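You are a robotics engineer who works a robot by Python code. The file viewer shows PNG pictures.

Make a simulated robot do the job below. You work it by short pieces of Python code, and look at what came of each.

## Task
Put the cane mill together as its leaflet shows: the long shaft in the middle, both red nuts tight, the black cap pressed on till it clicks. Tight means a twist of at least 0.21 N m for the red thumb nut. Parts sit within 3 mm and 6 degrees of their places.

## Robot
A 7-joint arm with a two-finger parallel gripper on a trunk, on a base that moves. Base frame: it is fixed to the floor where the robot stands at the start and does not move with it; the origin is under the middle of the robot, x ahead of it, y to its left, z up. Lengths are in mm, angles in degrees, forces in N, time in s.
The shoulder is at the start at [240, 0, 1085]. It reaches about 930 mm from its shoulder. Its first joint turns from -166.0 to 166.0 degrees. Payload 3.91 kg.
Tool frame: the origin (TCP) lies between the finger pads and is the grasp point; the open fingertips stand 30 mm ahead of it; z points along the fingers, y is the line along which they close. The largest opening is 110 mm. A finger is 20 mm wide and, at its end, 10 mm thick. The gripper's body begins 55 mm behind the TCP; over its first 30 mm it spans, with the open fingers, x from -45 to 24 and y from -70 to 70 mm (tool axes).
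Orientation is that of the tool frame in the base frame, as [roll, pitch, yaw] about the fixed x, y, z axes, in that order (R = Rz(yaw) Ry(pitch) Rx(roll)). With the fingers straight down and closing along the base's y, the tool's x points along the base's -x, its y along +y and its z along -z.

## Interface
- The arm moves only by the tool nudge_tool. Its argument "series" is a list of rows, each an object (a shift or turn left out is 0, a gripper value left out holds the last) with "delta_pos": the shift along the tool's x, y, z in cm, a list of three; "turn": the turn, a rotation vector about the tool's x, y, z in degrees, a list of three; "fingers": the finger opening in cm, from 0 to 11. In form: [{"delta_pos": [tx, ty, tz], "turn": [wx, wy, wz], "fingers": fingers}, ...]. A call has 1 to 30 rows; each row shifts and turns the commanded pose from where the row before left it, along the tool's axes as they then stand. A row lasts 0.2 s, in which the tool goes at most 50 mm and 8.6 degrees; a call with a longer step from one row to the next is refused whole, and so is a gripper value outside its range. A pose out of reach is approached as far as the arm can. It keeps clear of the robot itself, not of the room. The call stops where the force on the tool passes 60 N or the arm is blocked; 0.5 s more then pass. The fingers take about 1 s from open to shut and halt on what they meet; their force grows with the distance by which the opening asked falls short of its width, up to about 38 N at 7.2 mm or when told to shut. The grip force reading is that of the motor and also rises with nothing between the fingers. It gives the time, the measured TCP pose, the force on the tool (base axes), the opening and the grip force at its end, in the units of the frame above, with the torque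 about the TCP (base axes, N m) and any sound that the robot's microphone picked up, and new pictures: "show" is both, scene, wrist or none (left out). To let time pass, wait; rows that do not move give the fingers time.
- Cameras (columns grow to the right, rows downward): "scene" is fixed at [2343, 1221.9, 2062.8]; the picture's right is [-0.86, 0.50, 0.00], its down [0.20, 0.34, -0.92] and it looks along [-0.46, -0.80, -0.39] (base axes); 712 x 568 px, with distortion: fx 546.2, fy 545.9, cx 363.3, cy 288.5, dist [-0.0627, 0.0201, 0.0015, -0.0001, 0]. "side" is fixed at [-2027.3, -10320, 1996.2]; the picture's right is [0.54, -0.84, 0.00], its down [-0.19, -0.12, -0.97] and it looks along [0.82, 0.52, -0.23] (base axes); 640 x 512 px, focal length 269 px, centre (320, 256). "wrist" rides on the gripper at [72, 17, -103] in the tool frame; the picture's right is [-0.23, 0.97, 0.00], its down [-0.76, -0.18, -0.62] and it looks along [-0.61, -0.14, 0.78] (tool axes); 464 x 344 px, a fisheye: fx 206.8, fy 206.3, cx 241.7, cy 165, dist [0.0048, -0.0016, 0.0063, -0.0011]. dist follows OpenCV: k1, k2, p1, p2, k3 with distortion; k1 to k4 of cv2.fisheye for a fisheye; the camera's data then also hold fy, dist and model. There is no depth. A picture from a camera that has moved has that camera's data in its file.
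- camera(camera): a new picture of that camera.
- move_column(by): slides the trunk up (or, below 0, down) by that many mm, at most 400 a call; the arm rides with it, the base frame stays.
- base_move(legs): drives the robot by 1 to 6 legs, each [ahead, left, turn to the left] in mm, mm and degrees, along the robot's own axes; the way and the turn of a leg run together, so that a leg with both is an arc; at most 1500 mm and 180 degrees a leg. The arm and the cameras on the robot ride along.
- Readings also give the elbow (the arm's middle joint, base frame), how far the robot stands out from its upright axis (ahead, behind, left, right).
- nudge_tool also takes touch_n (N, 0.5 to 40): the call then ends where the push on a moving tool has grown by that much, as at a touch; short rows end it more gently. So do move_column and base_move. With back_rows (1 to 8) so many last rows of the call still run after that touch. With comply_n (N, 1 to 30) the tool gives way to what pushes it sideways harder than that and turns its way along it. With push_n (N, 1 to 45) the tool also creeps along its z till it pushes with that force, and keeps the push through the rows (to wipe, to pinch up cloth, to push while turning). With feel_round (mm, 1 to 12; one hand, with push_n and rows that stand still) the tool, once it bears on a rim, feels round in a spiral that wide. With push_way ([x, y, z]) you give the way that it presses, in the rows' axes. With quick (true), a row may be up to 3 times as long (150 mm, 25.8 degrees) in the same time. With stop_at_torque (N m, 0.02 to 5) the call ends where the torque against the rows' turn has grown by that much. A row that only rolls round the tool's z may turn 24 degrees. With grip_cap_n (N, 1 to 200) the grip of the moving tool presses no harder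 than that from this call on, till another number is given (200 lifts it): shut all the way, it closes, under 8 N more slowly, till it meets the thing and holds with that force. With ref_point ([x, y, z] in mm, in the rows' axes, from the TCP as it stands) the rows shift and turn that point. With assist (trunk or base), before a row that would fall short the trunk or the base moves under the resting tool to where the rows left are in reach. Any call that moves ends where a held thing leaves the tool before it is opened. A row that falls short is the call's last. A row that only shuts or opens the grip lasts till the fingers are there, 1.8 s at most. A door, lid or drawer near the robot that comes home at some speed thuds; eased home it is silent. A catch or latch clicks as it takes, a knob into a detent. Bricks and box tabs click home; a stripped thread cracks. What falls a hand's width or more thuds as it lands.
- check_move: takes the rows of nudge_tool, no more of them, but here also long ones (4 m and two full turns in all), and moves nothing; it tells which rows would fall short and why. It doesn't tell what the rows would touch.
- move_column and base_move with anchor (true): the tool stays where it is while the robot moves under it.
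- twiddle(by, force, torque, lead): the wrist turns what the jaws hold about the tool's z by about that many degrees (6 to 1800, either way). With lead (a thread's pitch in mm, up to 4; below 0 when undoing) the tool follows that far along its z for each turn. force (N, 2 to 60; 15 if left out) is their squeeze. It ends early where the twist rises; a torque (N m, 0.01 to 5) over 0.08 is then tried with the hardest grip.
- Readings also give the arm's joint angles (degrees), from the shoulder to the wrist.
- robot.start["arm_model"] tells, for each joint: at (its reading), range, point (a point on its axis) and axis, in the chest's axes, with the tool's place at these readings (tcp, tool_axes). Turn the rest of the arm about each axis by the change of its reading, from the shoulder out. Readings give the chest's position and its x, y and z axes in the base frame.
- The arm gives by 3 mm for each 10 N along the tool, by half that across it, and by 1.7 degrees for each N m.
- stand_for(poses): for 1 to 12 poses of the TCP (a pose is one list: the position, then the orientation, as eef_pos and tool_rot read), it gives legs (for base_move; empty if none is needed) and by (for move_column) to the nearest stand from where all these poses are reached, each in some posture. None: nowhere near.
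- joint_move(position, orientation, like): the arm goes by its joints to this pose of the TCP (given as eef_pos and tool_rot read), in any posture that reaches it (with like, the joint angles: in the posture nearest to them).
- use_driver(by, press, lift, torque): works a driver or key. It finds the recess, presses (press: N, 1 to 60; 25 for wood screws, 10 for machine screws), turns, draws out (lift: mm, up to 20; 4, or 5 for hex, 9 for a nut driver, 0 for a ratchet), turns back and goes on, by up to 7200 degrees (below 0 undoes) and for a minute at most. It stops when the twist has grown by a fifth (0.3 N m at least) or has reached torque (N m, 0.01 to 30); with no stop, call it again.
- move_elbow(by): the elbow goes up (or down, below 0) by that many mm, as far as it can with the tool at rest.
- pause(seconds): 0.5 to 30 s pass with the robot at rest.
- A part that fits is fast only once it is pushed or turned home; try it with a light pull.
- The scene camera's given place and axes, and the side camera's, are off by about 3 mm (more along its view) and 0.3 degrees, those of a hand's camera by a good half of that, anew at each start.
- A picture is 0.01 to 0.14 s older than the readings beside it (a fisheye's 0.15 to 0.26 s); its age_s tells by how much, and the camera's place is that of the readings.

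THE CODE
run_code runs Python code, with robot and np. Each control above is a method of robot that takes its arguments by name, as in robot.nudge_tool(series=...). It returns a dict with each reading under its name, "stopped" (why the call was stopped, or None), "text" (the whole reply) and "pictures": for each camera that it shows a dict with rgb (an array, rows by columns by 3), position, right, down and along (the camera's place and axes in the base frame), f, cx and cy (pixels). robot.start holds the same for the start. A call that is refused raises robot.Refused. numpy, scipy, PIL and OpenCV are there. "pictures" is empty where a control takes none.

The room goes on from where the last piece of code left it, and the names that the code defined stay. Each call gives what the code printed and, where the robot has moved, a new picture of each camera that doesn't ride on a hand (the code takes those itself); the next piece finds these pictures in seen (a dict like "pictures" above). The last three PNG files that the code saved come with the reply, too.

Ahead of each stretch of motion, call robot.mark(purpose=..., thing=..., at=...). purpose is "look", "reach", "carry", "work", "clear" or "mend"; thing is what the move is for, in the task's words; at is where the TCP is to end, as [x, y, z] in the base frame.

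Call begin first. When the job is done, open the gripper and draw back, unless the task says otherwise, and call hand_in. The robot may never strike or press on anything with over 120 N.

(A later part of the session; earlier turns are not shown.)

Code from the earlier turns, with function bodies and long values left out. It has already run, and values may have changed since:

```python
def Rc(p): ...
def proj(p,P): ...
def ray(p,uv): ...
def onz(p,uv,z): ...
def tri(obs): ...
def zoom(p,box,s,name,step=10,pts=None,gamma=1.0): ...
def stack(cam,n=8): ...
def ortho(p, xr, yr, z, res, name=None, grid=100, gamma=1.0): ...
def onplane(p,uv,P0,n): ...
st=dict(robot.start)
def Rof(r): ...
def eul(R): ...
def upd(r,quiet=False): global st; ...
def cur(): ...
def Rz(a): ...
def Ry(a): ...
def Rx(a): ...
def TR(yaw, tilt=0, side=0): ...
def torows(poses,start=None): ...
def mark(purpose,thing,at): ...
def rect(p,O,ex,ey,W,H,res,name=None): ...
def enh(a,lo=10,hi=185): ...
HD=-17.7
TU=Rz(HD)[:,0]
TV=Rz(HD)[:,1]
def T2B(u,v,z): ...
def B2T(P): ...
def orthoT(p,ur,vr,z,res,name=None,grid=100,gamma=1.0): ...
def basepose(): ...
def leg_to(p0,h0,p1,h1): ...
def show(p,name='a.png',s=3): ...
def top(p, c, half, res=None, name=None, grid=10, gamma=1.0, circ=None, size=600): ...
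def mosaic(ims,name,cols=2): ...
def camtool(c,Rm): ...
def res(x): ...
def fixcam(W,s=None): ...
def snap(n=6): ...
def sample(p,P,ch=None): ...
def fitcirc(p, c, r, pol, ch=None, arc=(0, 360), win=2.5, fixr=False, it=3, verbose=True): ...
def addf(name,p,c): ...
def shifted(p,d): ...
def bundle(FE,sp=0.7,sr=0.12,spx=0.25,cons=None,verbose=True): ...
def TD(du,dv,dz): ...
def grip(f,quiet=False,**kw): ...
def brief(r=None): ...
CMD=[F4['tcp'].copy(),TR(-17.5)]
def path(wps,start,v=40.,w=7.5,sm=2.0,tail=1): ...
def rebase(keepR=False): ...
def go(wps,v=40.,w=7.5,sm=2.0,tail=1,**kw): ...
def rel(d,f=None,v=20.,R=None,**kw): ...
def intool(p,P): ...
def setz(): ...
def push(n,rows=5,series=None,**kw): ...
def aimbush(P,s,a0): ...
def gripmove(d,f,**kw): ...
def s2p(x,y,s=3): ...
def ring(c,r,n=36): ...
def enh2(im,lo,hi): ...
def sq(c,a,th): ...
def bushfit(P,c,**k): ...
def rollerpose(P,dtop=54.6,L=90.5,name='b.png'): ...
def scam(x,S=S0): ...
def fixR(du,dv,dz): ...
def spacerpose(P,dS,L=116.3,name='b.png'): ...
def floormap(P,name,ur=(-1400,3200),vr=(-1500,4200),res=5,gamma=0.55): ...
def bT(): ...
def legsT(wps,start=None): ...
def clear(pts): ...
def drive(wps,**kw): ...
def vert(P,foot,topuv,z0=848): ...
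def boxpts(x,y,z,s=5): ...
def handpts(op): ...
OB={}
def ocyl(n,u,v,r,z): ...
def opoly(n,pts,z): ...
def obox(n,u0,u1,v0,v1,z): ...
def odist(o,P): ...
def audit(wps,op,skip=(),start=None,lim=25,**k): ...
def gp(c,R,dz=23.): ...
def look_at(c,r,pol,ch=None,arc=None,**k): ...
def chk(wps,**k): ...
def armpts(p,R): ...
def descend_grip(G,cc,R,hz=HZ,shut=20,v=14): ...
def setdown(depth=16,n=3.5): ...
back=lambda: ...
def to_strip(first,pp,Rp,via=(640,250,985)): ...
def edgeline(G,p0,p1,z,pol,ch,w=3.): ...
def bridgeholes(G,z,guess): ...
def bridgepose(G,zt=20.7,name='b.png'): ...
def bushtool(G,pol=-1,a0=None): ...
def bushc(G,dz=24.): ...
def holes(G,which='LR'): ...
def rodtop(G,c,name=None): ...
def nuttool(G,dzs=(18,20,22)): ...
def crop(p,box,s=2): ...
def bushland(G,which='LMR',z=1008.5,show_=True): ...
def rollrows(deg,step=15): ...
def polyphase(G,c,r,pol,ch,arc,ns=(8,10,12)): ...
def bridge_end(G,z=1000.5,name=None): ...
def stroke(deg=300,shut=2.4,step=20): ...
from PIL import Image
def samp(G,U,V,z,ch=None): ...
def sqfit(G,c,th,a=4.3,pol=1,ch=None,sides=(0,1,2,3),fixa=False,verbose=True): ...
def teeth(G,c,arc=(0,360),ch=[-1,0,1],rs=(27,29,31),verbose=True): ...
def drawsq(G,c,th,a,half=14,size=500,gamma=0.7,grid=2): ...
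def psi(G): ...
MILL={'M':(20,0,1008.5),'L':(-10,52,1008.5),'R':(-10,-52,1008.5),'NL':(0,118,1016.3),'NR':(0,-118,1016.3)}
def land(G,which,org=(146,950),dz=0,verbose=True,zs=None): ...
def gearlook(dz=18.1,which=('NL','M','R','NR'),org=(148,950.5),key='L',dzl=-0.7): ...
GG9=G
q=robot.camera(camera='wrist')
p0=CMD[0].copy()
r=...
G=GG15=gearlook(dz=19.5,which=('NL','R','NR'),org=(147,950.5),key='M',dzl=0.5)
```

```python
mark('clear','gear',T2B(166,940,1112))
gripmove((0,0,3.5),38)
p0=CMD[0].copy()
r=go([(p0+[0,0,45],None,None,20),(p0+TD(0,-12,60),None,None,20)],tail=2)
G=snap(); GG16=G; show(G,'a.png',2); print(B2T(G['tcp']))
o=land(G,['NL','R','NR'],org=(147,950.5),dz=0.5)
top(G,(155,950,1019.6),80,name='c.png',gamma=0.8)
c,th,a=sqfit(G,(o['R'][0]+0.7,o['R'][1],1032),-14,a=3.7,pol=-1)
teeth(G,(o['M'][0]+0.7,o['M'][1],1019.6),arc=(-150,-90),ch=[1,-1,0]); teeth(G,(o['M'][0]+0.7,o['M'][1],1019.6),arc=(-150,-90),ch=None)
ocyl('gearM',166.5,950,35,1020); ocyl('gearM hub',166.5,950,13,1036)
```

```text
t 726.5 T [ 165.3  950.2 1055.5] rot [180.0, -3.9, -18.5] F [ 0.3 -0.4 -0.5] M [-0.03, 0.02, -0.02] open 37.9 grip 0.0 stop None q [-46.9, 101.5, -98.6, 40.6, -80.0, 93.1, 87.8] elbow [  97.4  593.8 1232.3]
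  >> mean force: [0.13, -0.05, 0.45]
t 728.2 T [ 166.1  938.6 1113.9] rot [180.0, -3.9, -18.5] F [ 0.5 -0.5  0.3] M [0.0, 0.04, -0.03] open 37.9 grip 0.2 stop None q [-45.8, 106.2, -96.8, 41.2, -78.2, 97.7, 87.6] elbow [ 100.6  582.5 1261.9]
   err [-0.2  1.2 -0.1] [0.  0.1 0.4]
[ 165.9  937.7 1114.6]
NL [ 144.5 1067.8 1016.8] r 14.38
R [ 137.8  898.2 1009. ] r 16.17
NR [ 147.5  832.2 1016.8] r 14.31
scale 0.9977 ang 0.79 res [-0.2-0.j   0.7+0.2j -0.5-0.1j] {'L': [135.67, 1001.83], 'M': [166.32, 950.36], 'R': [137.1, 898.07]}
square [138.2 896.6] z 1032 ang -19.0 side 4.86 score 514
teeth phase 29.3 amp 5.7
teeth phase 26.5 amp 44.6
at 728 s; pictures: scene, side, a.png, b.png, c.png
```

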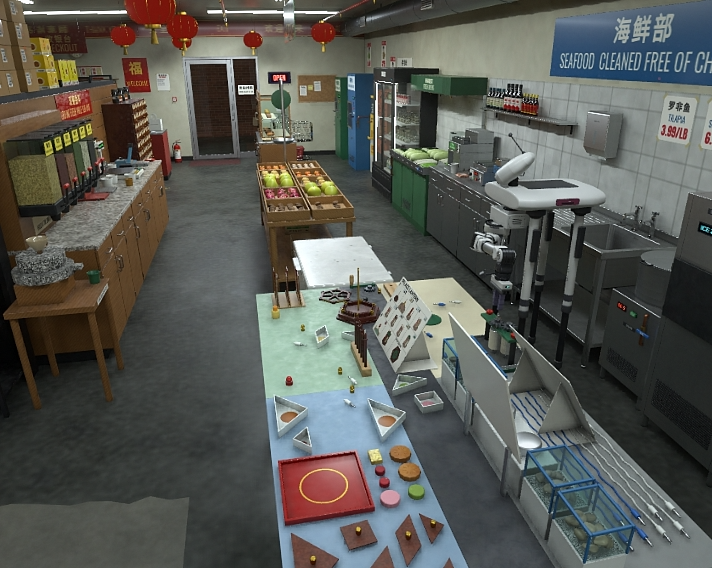

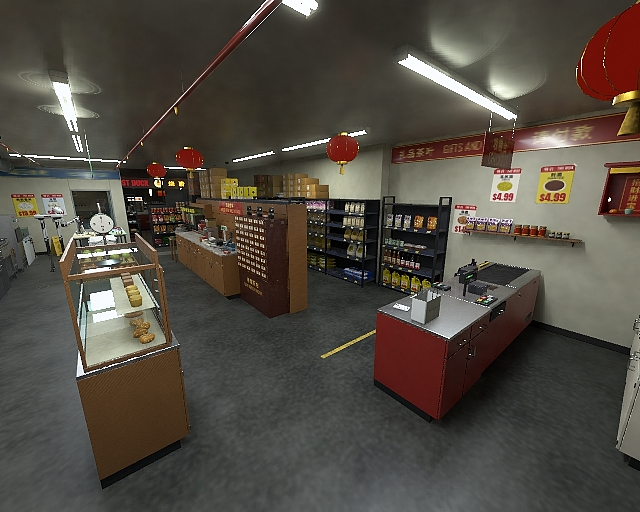

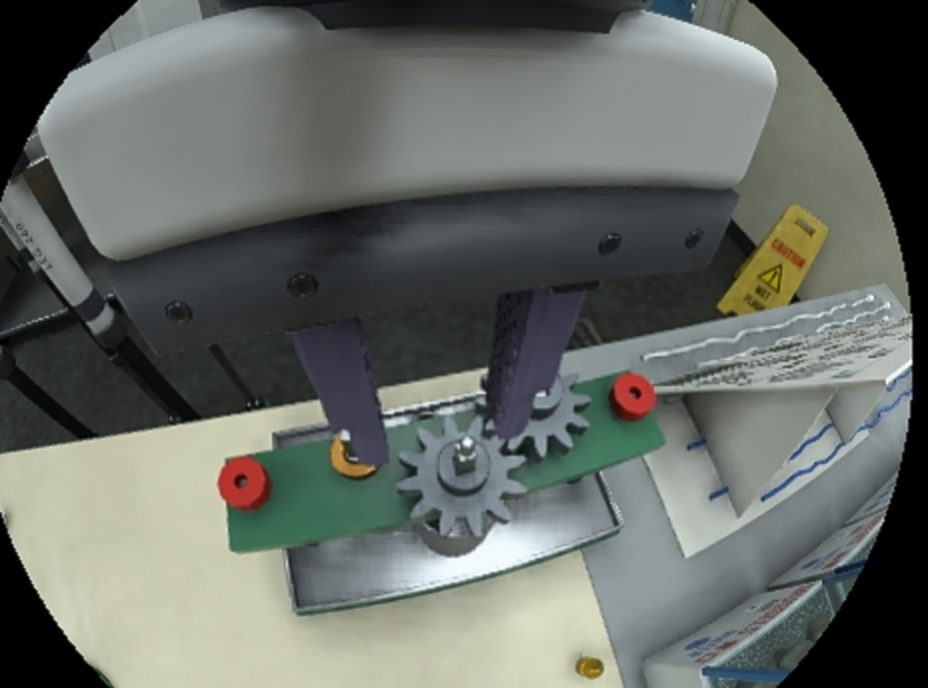

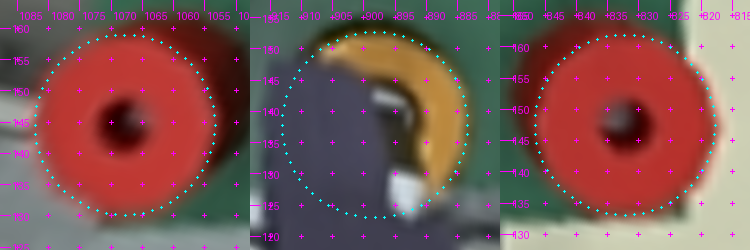

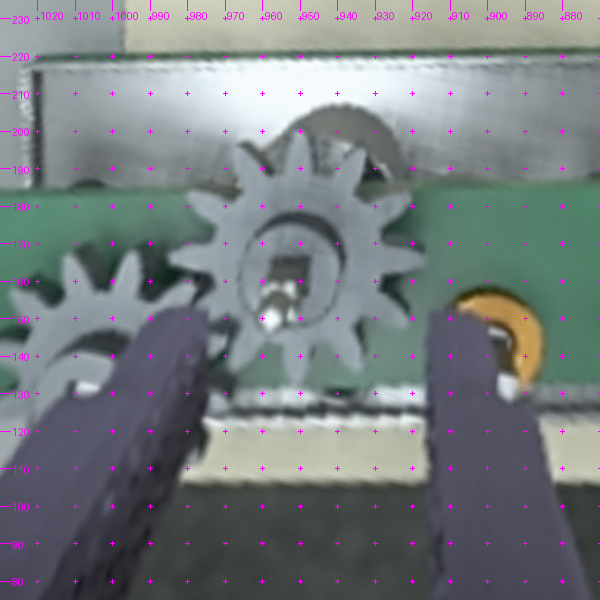

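```python
mark('reach','gear',T2B(531,95,893))
W=[(T2B(230,660,1114),TR(HD-178,-2),None,45),(T2B(460,200,1030),TR(HD-173,0),None,45),(T2B(531,95,965),TR(HD-172,0),None,32),(T2B(531,95,932),None,None,20)]
chk(W); audit(W,38)
r=go(W,tail=2)
G=snap(); GG17=G; show(G,'a.png',2); print(B2T(G['tcp']),psi(G))
c,th,a=sqfit(G,(531,95,875),8); teeth(G,(c[0],c[1],859),ch=None,arc=(-60,90))
mosaic([top(G,(531,95,859),45,size=500,grid=10,gamma=0.7),drawsq(G,c,th,a,half=18)],'b.png')
top(G,(540,37,864),70,name='c.png',gamma=0.7)
```

```text
in reach
rows 28 max stretch 690 {('shaftM', 'hand'): (20, 0)}
  >> mean force: [-0.41, -0.26, -0.03]
t 734.1 T [532.5  96.9 932.9] rot [179.9, 0.4, -9.3] F [0.1 0.  1.2] M [0.0, 0.04, -0.01] open 37.9 grip 0.1 stop None q [43.0, 88.7, -92.8, 49.2, -89.3, 87.5, -2.0] elbow [ 173.6   90.1 1155.9]
   err [1.5 1.9 0.9] [-0.2  0.4  0.4]
[532.9  95.8 933.4] -171.6042455830687
square [530.   92.5] z 875 ang 6.9 side 8.74 score 365
teeth phase 9.1 amp 71.0
at 734 s; pictures: scene, side, a.png, b.png, c.png
```

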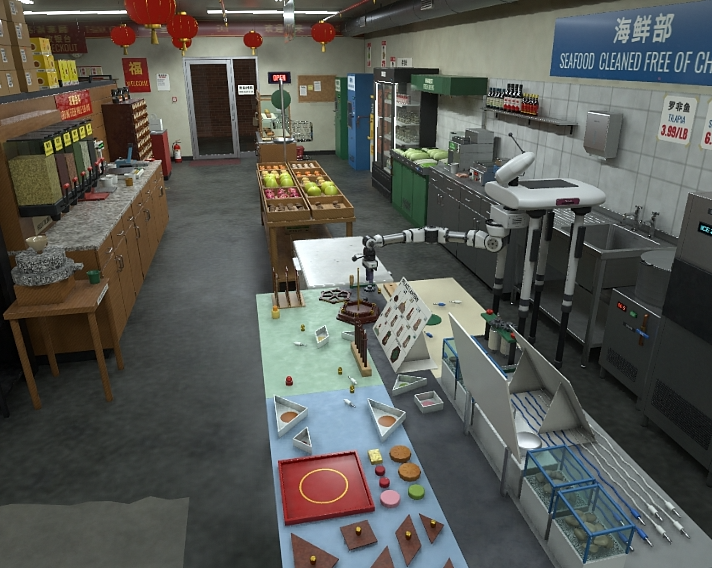

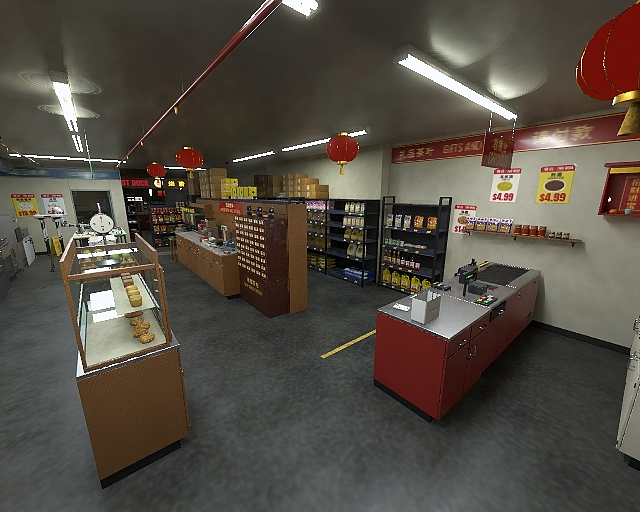

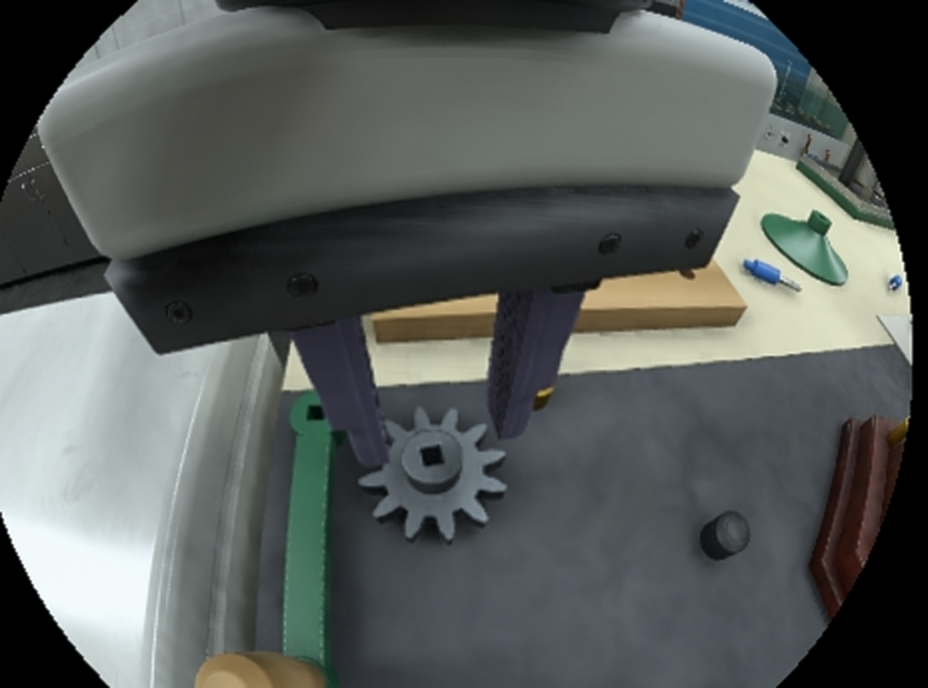

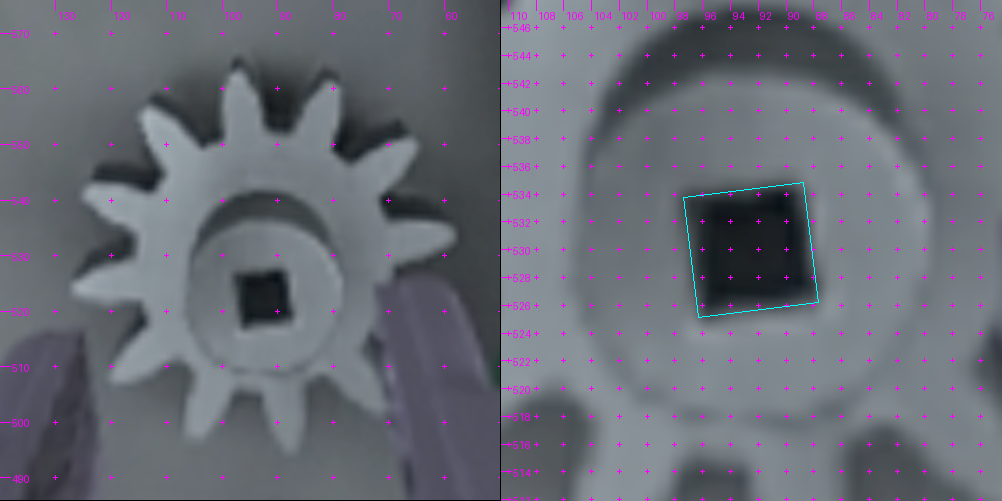

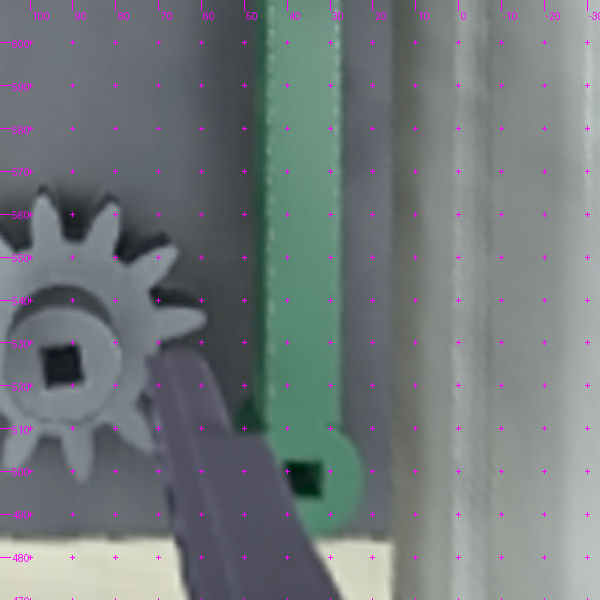

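```python
p0=CMD[0].copy()
r=go([(p0+TD(-2.6,-3.0,-18),None,36,14),(p0+TD(-2.6,-3.0,-38),None,None,12)],tail=2)
G=snap(); GG18=G; print(B2T(G['tcp']),psi(G))
c,th,a=sqfit(G,(530,92.5,875),8); e=intool(G,T2B(*c)); print(e)
if abs(e[0])<3 and abs(e[1])<3 and abs(st['wrist_force'][2])<4:
    d=CMD[1]@np.array([e[0]*0.6,e[1]*0.8,0]); gripmove((d@TU,d@TV,d[2]),15)
G=snap(); GG19=G; show(G,'a.png',2); print(B2T(G['tcp']),psi(G))
c,th,a=sqfit(G,(530,92.5,875),8); teeth(G,(c[0],c[1],859),ch=None,arc=(-50,70)); print(intool(G,T2B(*c)))
drawsq(G,c,th,a).save('b.png')
```

```text
>> mean force: [0.15, -0.11, 0.17]
t 735.6 T [528.5  92.1 893.9] rot [179.9, 0.4, -9.3] F [-0.5 -0.9  0.2] M [-0.03, 0.0, 0.0] open 36.2 grip 0.0 stop None q [43.3, 85.8, -94.2, 49.0, -90.5, 84.6, -2.3] elbow [ 171.8   91.5 1137.5]
   err [ 0.1  0.1 -0.1] [-0.2  0.4  0.4]
[529.4  93.  895.1] -171.6433964248066
square [530.4  92.7] z 875 ang 7.6 side 8.94 score 266
[ 1.1  0.4 20.1]
t 737.4 T [531.6  93.9 893.9] rot [179.9, 0.4, -9.3] F [0.5 0.3 0.9] M [-0.03, 0.02, 0.01] open 23.5 grip 30.6 stop None q [42.9, 85.7, -94.2, 48.2, -90.5, 84.5, -2.7] elbow [ 170.8   94.  1135.8]
[531.5  93.8 894.4] -171.58489706407295
square [530.6  93.7] z 875 ang 8.3 side 8.83 score 268
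teeth phase 9.1 amp 71.2
[-0.8 -0.  19.4]
at 737 s; pictures: scene, side, a.png, b.png
```

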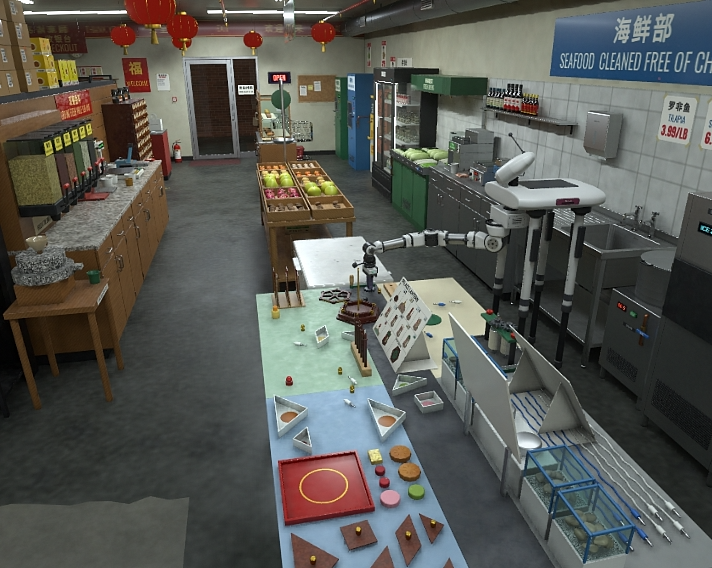

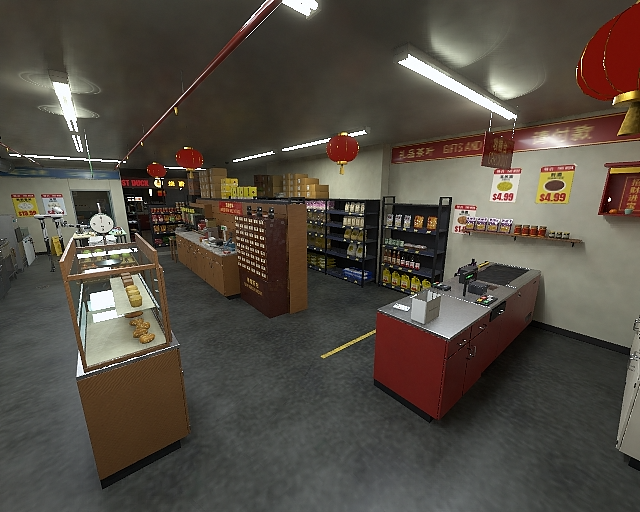

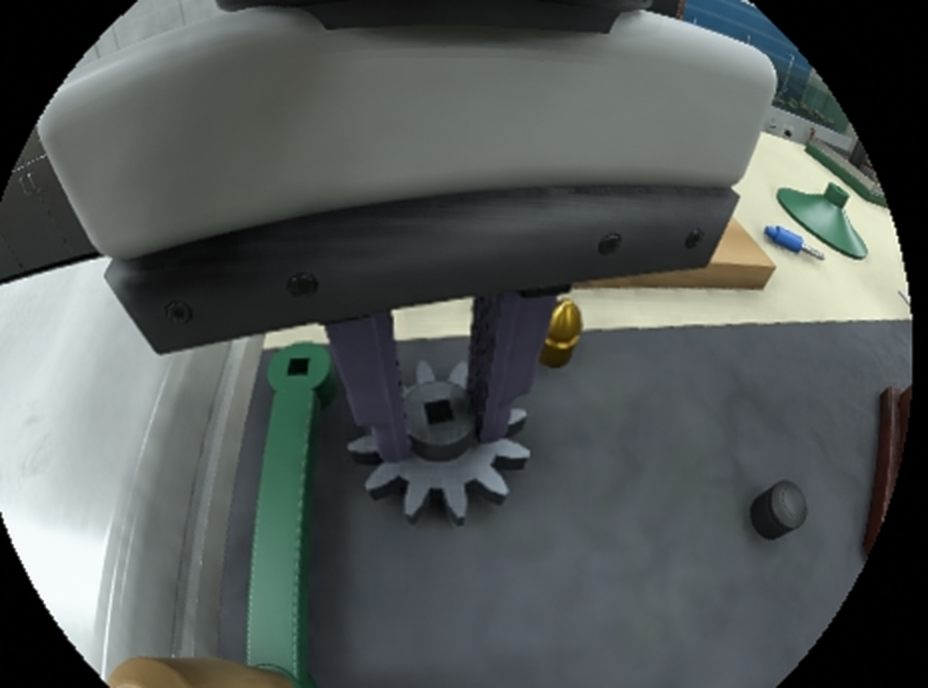

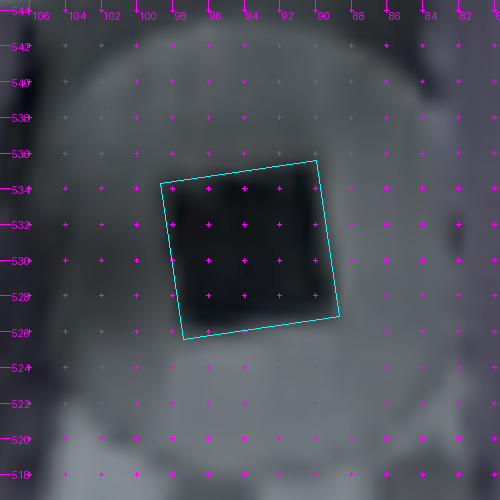

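```python
p0=CMD[0].copy()
for k in ('gear1S','gear1S hub'): OB.pop(k,None)
mark('carry','gear',T2B(138,897.5,1055))
W=[(p0+[0,0,65],None,None,25),(T2B(400,260,1060),TR(HD-178),None,45),(T2B(190,660,1112),TR(HD-189),None,45),(T2B(139,870,1108),TR(HD-193.6),None,40),(T2B(138,897,1100),None,None,20),(T2B(138,897,1086),None,None,10)]
chk(W); audit(W,23)
r=go(W,tail=3)
MILL['MH']=(20,0,1035.6)
G=GG20=gearlook(dz=19.4,which=('NL','NR'),org=(146,950.3),key='R',dzl=0.5)
top(G,(150,900,1019.6),85,name='c.png',gamma=0.8)
```

```text
in reach
rows 30 max stretch 683 {('crankS', 'hand'): (19, 0), ('shaftR', 'hand'): (24, 28)}
  >> mean force: [0.12, 0.08, -2.27]
t 744.1 T [ 137.6  897.2 1086.4] rot [179.7, 0.4, -31.2] F [ 0.4 -0.5 -1.7] M [-0.03, -0.03, 0.01] open 23.5 grip 30.6 stop None q [-34.6, 105.4, -93.9, 62.8, -74.0, 93.8, 110.9] elbow [ 150.2  537.  1259.1]
   err [-0.4  0.2  0.4] [-0.2  0.5  0.1]
[ 138.   897.5 1086.9] psi 166.5
square [137.2 897.7] z 1067.5 ang -13.6 side 9.21 score 240
in tool [-0.7 -0.1 19.4]
NL [ 145.4 1068.8 1016.8] r 14.50
NR [ 147.8  832.2 1016.8] r 14.42
scale 1.0025 ang 0.59 res [0.+0.j 0.+0.j] {'L': [136.06, 1002.49], 'M': [166.67, 950.67], 'R': [137.14, 898.23]}
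to go [-0.1  0.5]
at 744 s; pictures: scene, side, a.png, b.png, c.png
```

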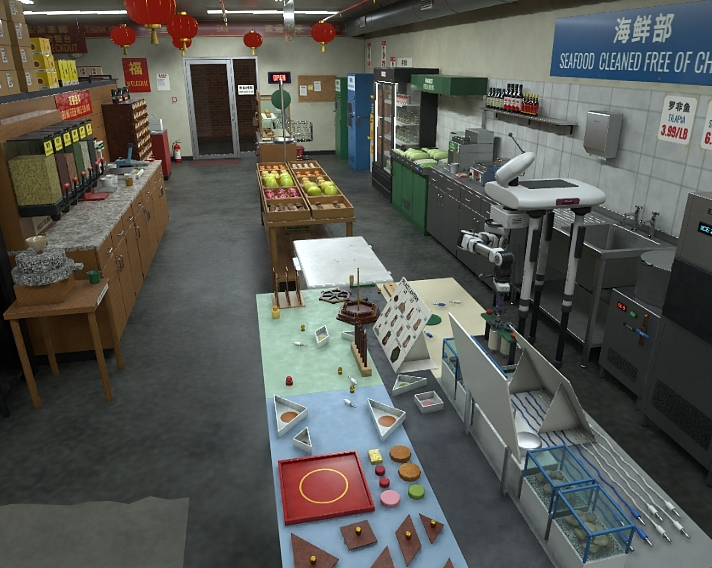

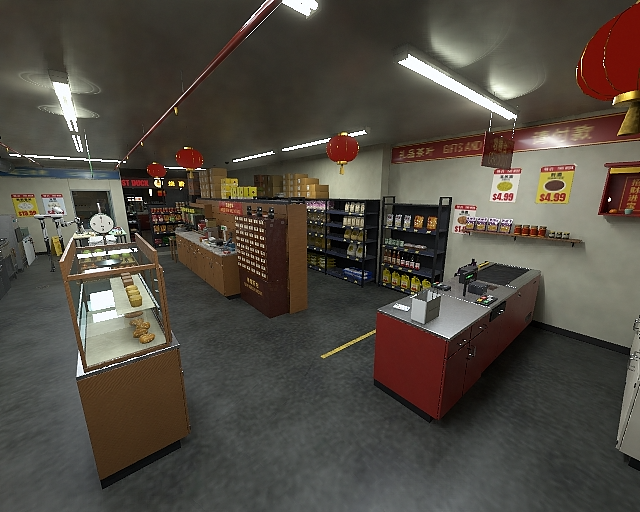

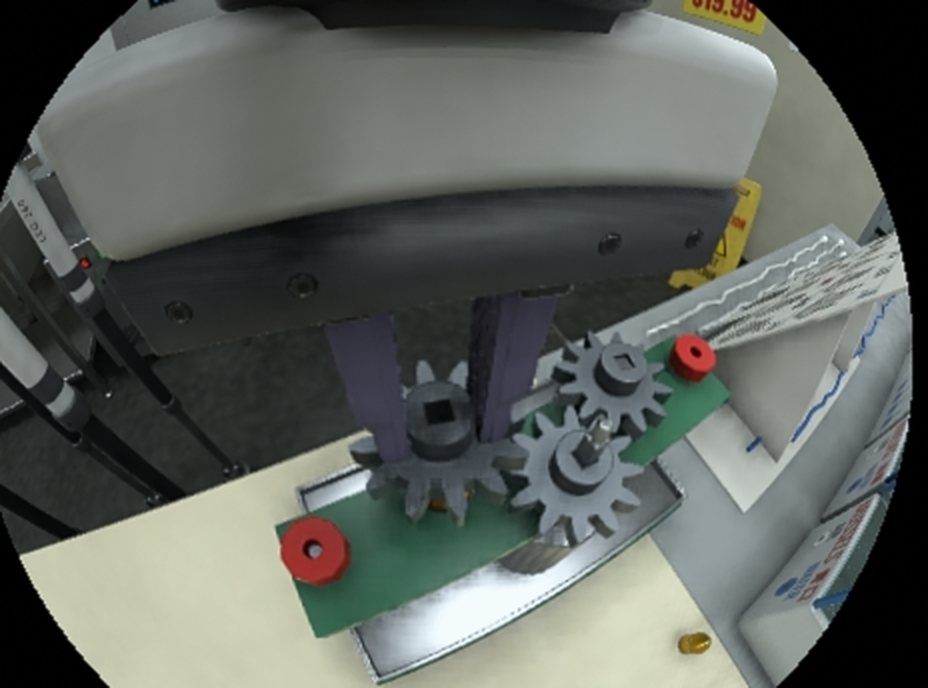

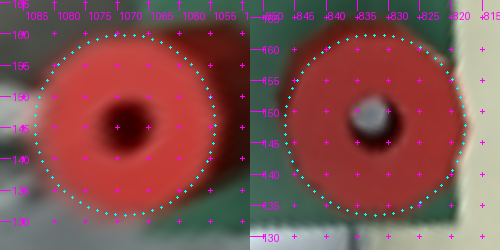

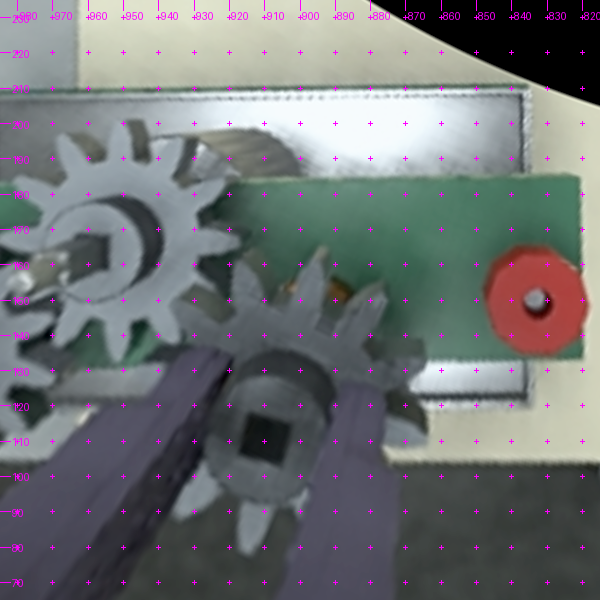

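```python
p0=CMD[0].copy()
r=go([(p0+TD(0.6,0.5,-3),None,None,2),(p0+TD(0.6,0.5,-12),None,None,2.5),(p0+TD(0.6,0.5,-35),None,None,4)],sm=0,tail=1,touch_n=6)
if r['stopped']: setz()
G=GG21=gearlook(dz=19.4,which=('NL','NR'),org=(146,950.3),key='R',dzl=0.5)
top(G,(150,915,1019.6),70,name='c.png',gamma=0.8)
```

```text
t 746.7 T [ 137.9  898.3 1054.9] rot [179.9, 0.3, -31.3] F [-0.5  0.8  1.4] M [0.05, 0.01, -0.02] open 23.5 grip 30.1 stop None q [-34.1, 103.0, -95.4, 64.2, -75.5, 90.9, 111.5] elbow [ 153.9  537.8 1241.2]
   err [-0.7  0.8  3.9] [-0.   0.3  0. ]
[ 138.8  898.2 1054.6] psi 166.4
square [138.6 897.9] z 1035.2 ang -13.6 side 10.24 score 142
in tool [-0.1  0.2 19.4]
NL [ 144.3 1069.8 1016.8] r 14.51
NR [ 147.   831.5 1016.8] r 14.48
scale 1.0097 ang 0.65 res [-0.+0.j  0.+0.j] {'L': [134.94, 1003.03], 'M': [165.83, 950.88], 'R': [136.13, 898.03]}
to go [-2.5  0.1]
at 747 s; pictures: scene, side, a.png, b.png, c.png
```

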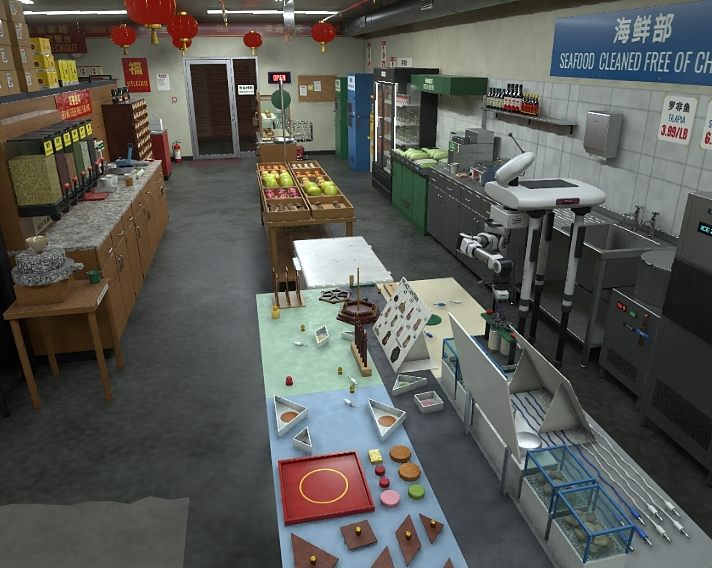

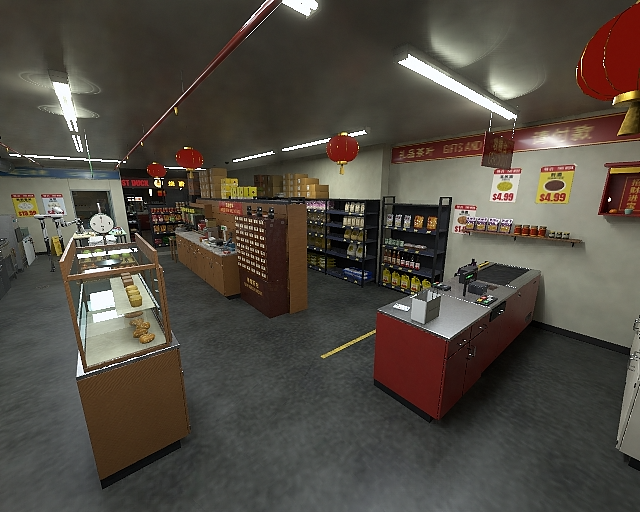

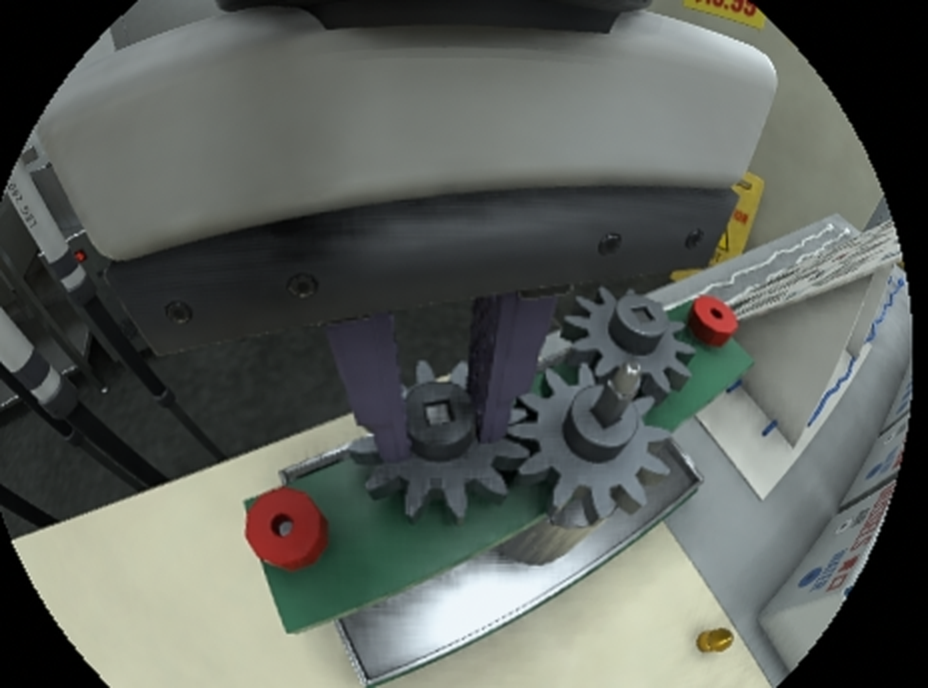

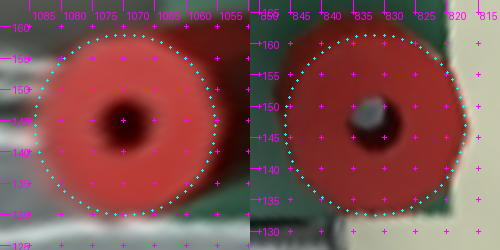

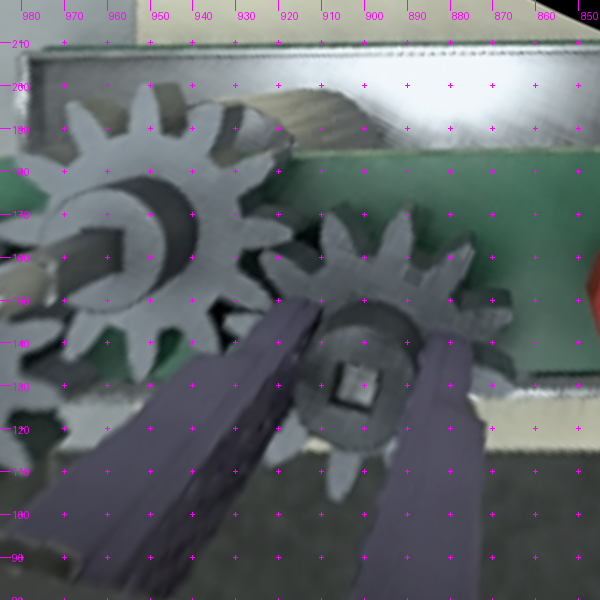

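```python
mark('clear','gear',T2B(140,885,1100))
gripmove((0,0,3.5),38)
p0=CMD[0].copy()
r=go([(p0+[0,0,25],None,None,18),(p0+TD(5,-20,50),None,None,20)],tail=2)
G=snap(); GG22=G; show(G,'a.png',2)
top(G,(150,935,1019.6),100,name='c.png',gamma=0.8)
ocyl('gearR',137.3,897.7,35,1020); ocyl('gearR hub',137.3,897.7,13,1036)
print([ (j['range']) for j in robot.start['arm_model']['joints']] if 'joints' in robot.start['arm_model'] else robot.start['arm_model'])
def chkv(W,**k):
    ps=path(W,CMD,**k); n=len(ps); ix=sorted(set(np.linspace(0,n-1,min(n,30)).round().astype(int)))
    r=robot.check_move(series=torows([(ps[i][0],ps[i][1],None) for i in ix],CMD)); print(n,r['text'].replace('\n',' | ')[:900]); return r
WA=[(T2B(220,640,1110),TR(HD-190)),(T2B(460,150,1030),TR(HD-182)),(T2B(528,36.5,960),TR(HD-180)),(T2B(528,36.5,882),None),(T2B(528,36.5,960),None),(T2B(380,260,1070),TR(HD-200)),(T2B(210,640,1110),TR(HD-245)),(T2B(166.5,920,1104),TR(HD-270)),(T2B(166.5,920,1069),None)]
chkv(WA)
WB=[(T2B(220,640,1110),TR(HD-240)),(T2B(460,150,1030),TR(HD-330)),(T2B(528,36.5,960),TR(HD-360)),(T2B(528,36.5,882),None)]
chkv(WB)
WC=[(T2B(220,640,1110),TR(HD-140)),(T2B(460,150,1030),TR(HD-30)),(T2B(528,36.5,960),TR(HD)),(T2B(528,36.5,882),None)]
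r=chkv(WC)
```

```text
t 747.8 T [ 137.6  898.9 1055.8] rot [179.9, 0.3, -31.3] F [ 0.2  0.2 -0.3] M [0.0, 0.01, -0.01] open 38.3 grip 0.0 stop None q [-34.1, 103.2, -95.3, 64.2, -75.4, 91.1, 111.4] elbow [ 156.3  538.4 1246.1]
  >> mean force: [0.22, 0.11, 0.3]
t 749.5 T [ 142.   879.2 1107.3] rot [179.9, 0.3, -31.3] F [ 0.3 -0.1  0. ] M [0.0, -0.01, -0.01] open 38.3 grip 0.2 stop None q [-30.8, 107.3, -92.4, 66.8, -72.6, 94.6, 111.6] elbow [ 158.8  517.7 1272.4]
   err [-1.6  1.7  2.8] [-0.   0.3  0. ]
{'at': [57.21, 115.86, -52.36, 115.36, -48.56, 108.02, -106.01], 'range': [[-164.0, 164.0], [-66.0, 124.0], [-147.0, 147.0], [2.0, 147.0], [-164.0, 164.0], [-115.0, 115.0], [-172.0, 172.0]], 'point': [[100.0, 0.0, 100.0], [100.0, 0.0, 0.0], [152.6, -81.7, 47.1], [293.8, -249.3, 176.4], [347.5, -158.3, 234.3], [411.7, 65.4, 310.2], [411.8, 65.5, 240.2]], 'axis': [[0.0, 0.0, -1.0], [-0.8406, -0.5416, 0.0], [0.4874, -0.7565, 0.4362], [-0.7005, -0.0405, 0.7125], [0.2624, 0.9139, 0.3099], [-0.9611, 0.2761, -0.0004], [0.0005, 0.0005, -1.0]], 'slides': [False, False, False, False, False, False, False], 'tcp': [411.8, 65.5, 105.2], 'tool_axes': [[-1.0, 0.0003, -0.0005], [0.0003, 1.0, 0.0005], [0.0005, 0.0005, -1.0]]}
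57 every row is in reach
29 every row is in reach
31 would fall short: row 26, 27, 28, 29, 30 (row 26: joint 7 at its end (1 is at the shoulder); short by 15.0 mm and 3.0 degrees; another posture of the arm reaches the last pose; with assist the robot looks for a place from which the rows are in reach)
at 750 s; pictures: scene, side, a.png, c.png
```

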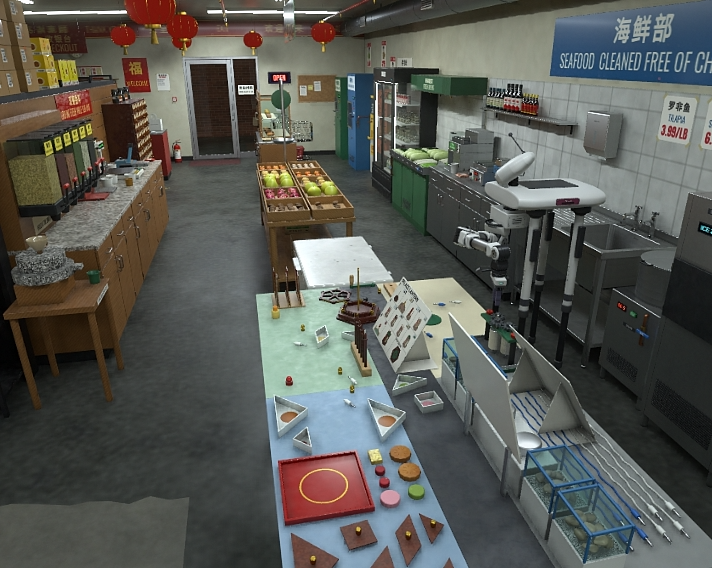

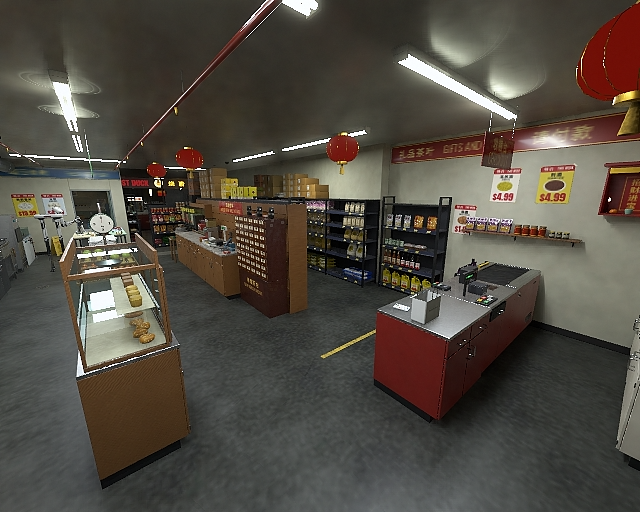

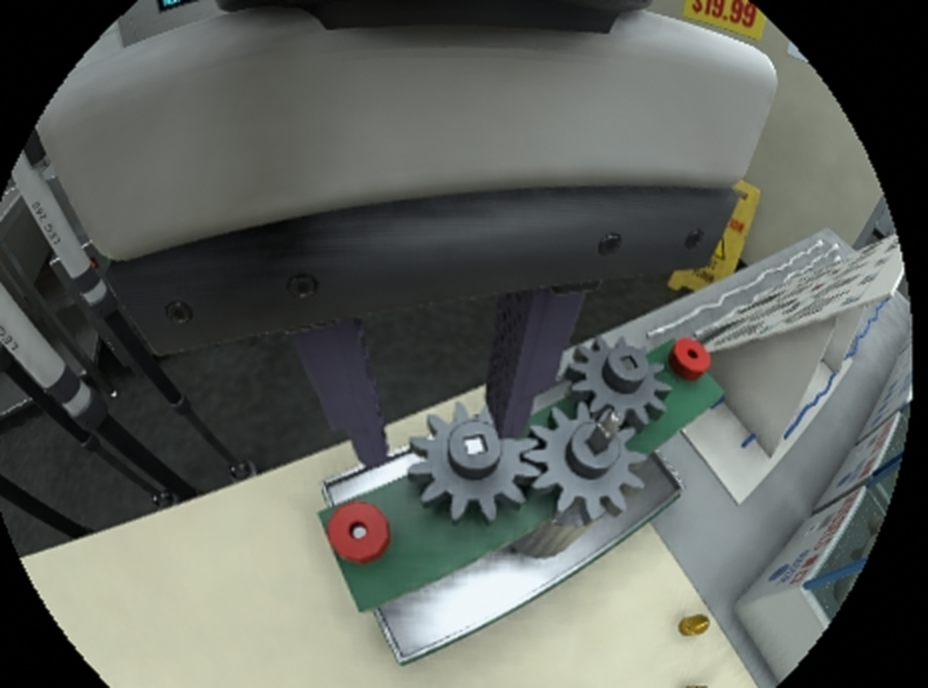

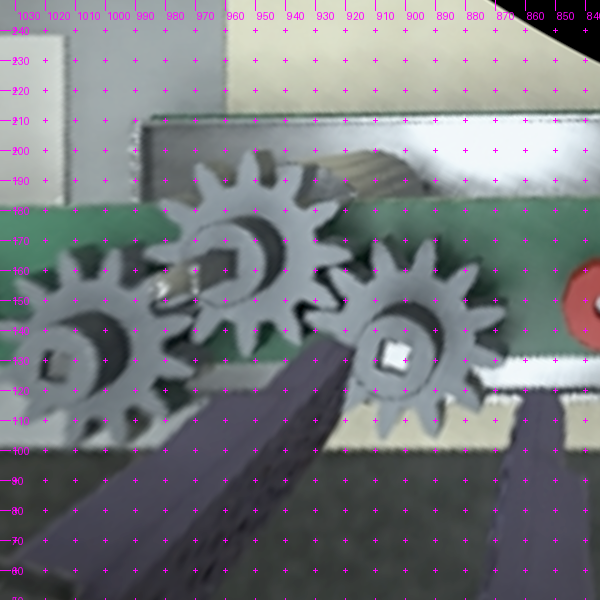

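```python
for ps_ in (-273,-277,-281,-286):
    WA=[(T2B(220,640,1110),TR(HD-190)),(T2B(380,260,1070),TR(HD-200)),(T2B(210,640,1110),TR(HD-245)),(T2B(166.5,920,1104),TR(HD+ps_)),(T2B(166.5,920,1069),None)]
    print(ps_); chkv(WA)
top(GG19,(560,37,864),85,name='b.png',gamma=0.7)
c,th,a=sqfit(GG19,(499,36.5,864),0,ch=[0,1,0]); c,th,a=sqfit(GG17,(499,36.5,864),0,ch=[0,1,0],sides=(0,2,3),fixa=True,a=4.4)
Image.fromarray(np.clip(GG9['rgb'][::-1,::-1],0,255).astype(np.uint8)).crop((0,150,150,300)).resize((750,750),Image.BICUBIC).save('c.png')
Image.fromarray(np.clip(GG19['rgb'][::-1,::-1],0,255).astype(np.uint8)).crop((80,160,230,344)).resize((750,920),Image.BICUBIC).save('a.png')
```

```text
-273
39 every row is in reach
-277
39 would fall short: row 26, 27, 28, 29, 30 (row 26: joint 2, 7 at its end (1 is at the shoulder); short by 48.0 mm and 6.0 degrees; another posture of the arm reaches the last pose; with assist the robot looks for a place from which the rows are in reach)
-281
39 would fall short: row 26, 27, 28, 29, 30 (row 26: joint 2, 7 at its end (1 is at the shoulder); short by 73.0 mm and 10.0 degrees; another posture of the arm reaches the last pose; with assist the robot looks for a place from which the rows are in reach)
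-286
39 would fall short: row 25, 26, 27, 28, 29, 30 (row 25: joint 2, 7 at its end (1 is at the shoulder); short by 15.0 mm and 2.0 degrees; another posture of the arm reaches the last pose; with assist the robot looks for a place from which the rows are in reach)
square [498.3  36.5] z 864 ang -1.1 side 8.90 score 373
square [498.2  36. ] z 864 ang 0.7 side 8.80 score 210
at 750 s; pictures: scene, side, b.png, c.png, a.png
```

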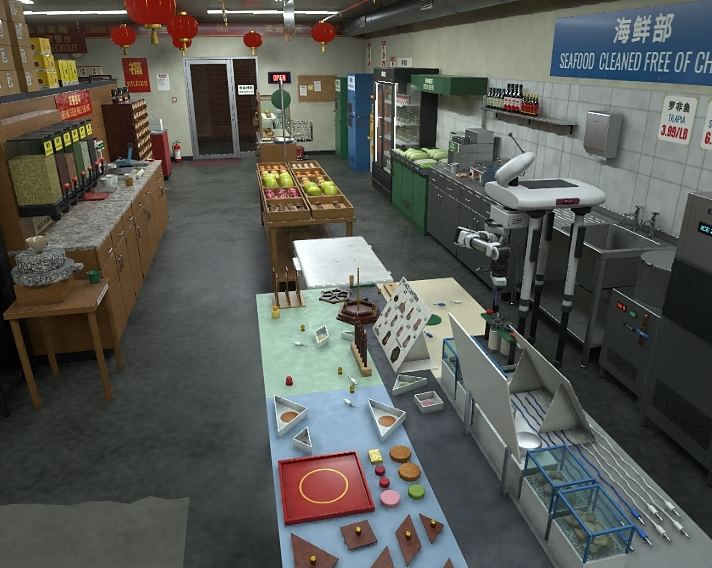

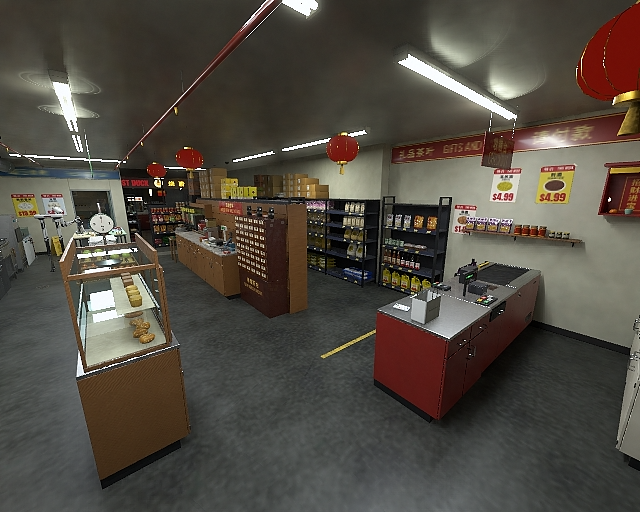

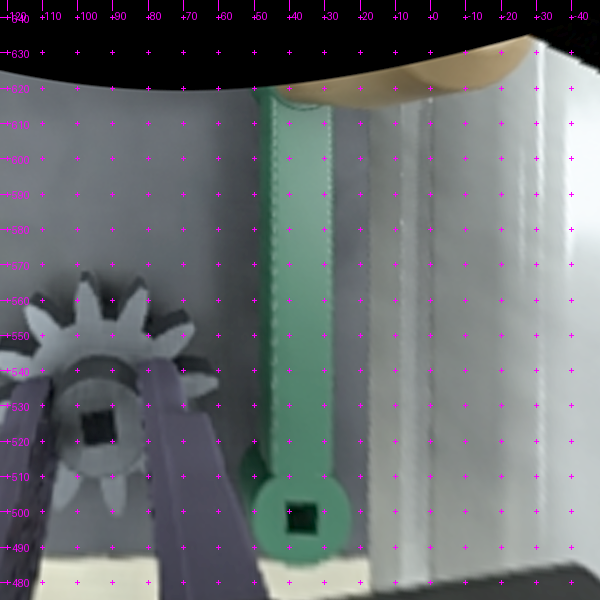

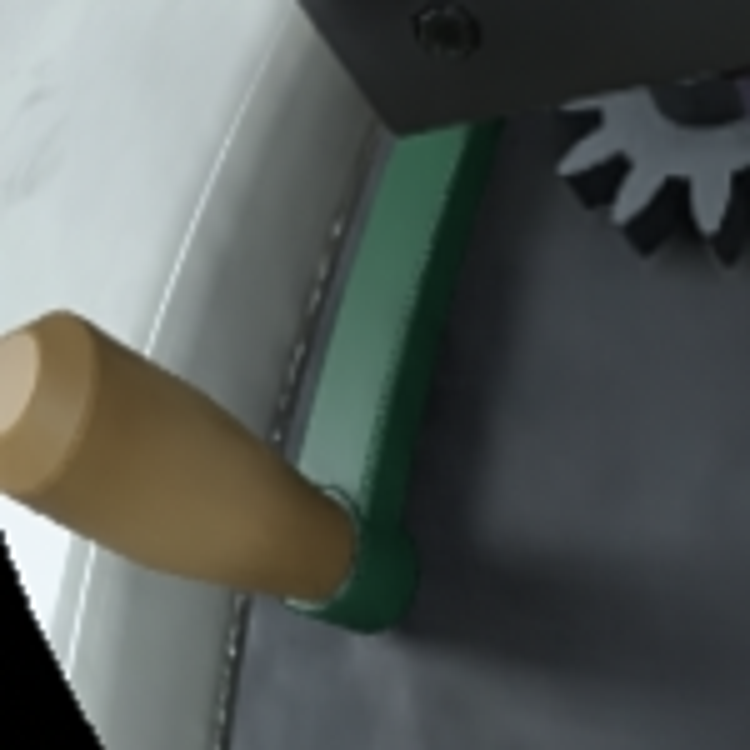

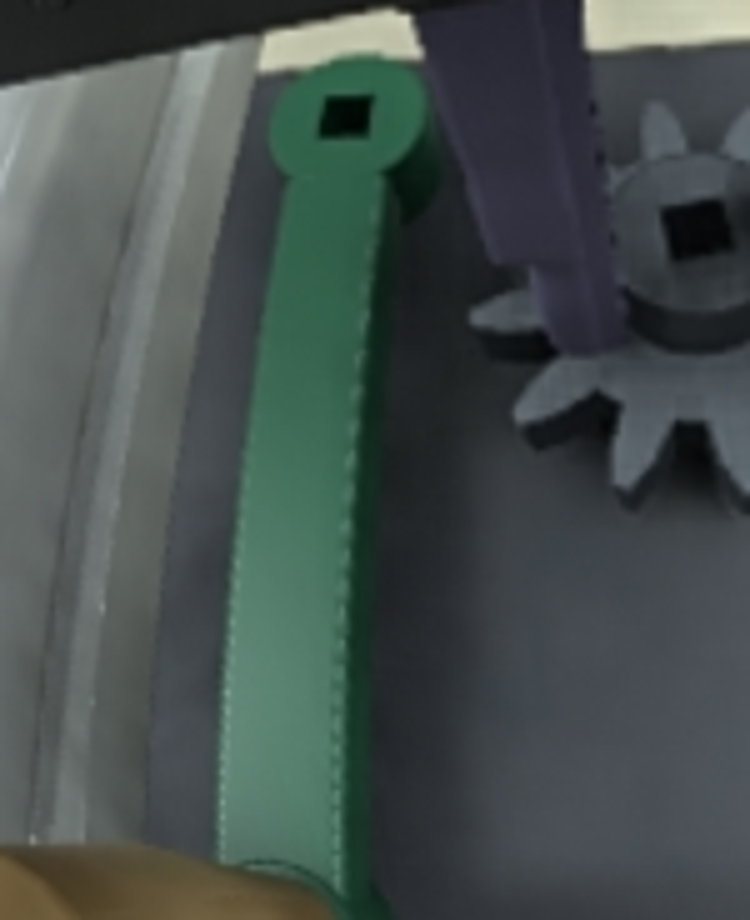

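```python
for ps_ in (-365,-370):
    chkv([(T2B(220,640,1110),TR(HD-240)),(T2B(460,150,1030),TR(HD-330)),(T2B(528,36.5,960),TR(HD+ps_)),(T2B(528,36.5,882),None)])
mark('reach','crank',T2B(528.5,36.3,882.5))
W=[(T2B(220,640,1110),TR(HD-240),32,45),(T2B(460,150,1030),TR(HD-332),None,45),(T2B(528.5,36.3,965),TR(HD-360),None,32),(T2B(528.5,36.3,925),None,None,20)]
chk(W); audit(W,38)
r=go(W,tail=2)
G=snap(); GC1=G; show(G,'a.png',2); print(B2T(G['tcp']),psi(G))
c,th,a=sqfit(G,(498.3,36.3,864),0,ch=[0,1,0])
top(G,(530,37,864),60,name='c.png',gamma=0.7)
```

```text
30 every row is in reach
31 would fall short: row 25, 26, 27, 28, 29, 30 (row 25: joint 3, 7 at its end (1 is at the shoulder); short by 6.0 mm and 2.0 degrees; another posture of the arm reaches the last pose; with assist the robot looks for a place from which the rows are in reach)
in reach
rows 29 max stretch 700 {}
  >> mean force: [0.15, 0.14, -0.2]
t 755.6 T [528.8  37.4 926.5] rot [-179.9, -0.5, 162.6] F [-0.3  0.2  0.3] M [0.01, 0.02, 0.01] open 32.2 grip 0.0 stop None q [37.7, 100.4, -131.4, 39.2, -50.2, 74.7, 171.9] elbow [ 184.   113.2 1207.4]
   err [0.3 1.1 1.5] [-0.1  0.5  0.3]
[529.1  37.2 926.9] 0.18383650593108772
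square [499.6  37.1] z 864 ang 0.7 side 8.77 score 409
at 756 s; pictures: scene, side, a.png, c.png
```

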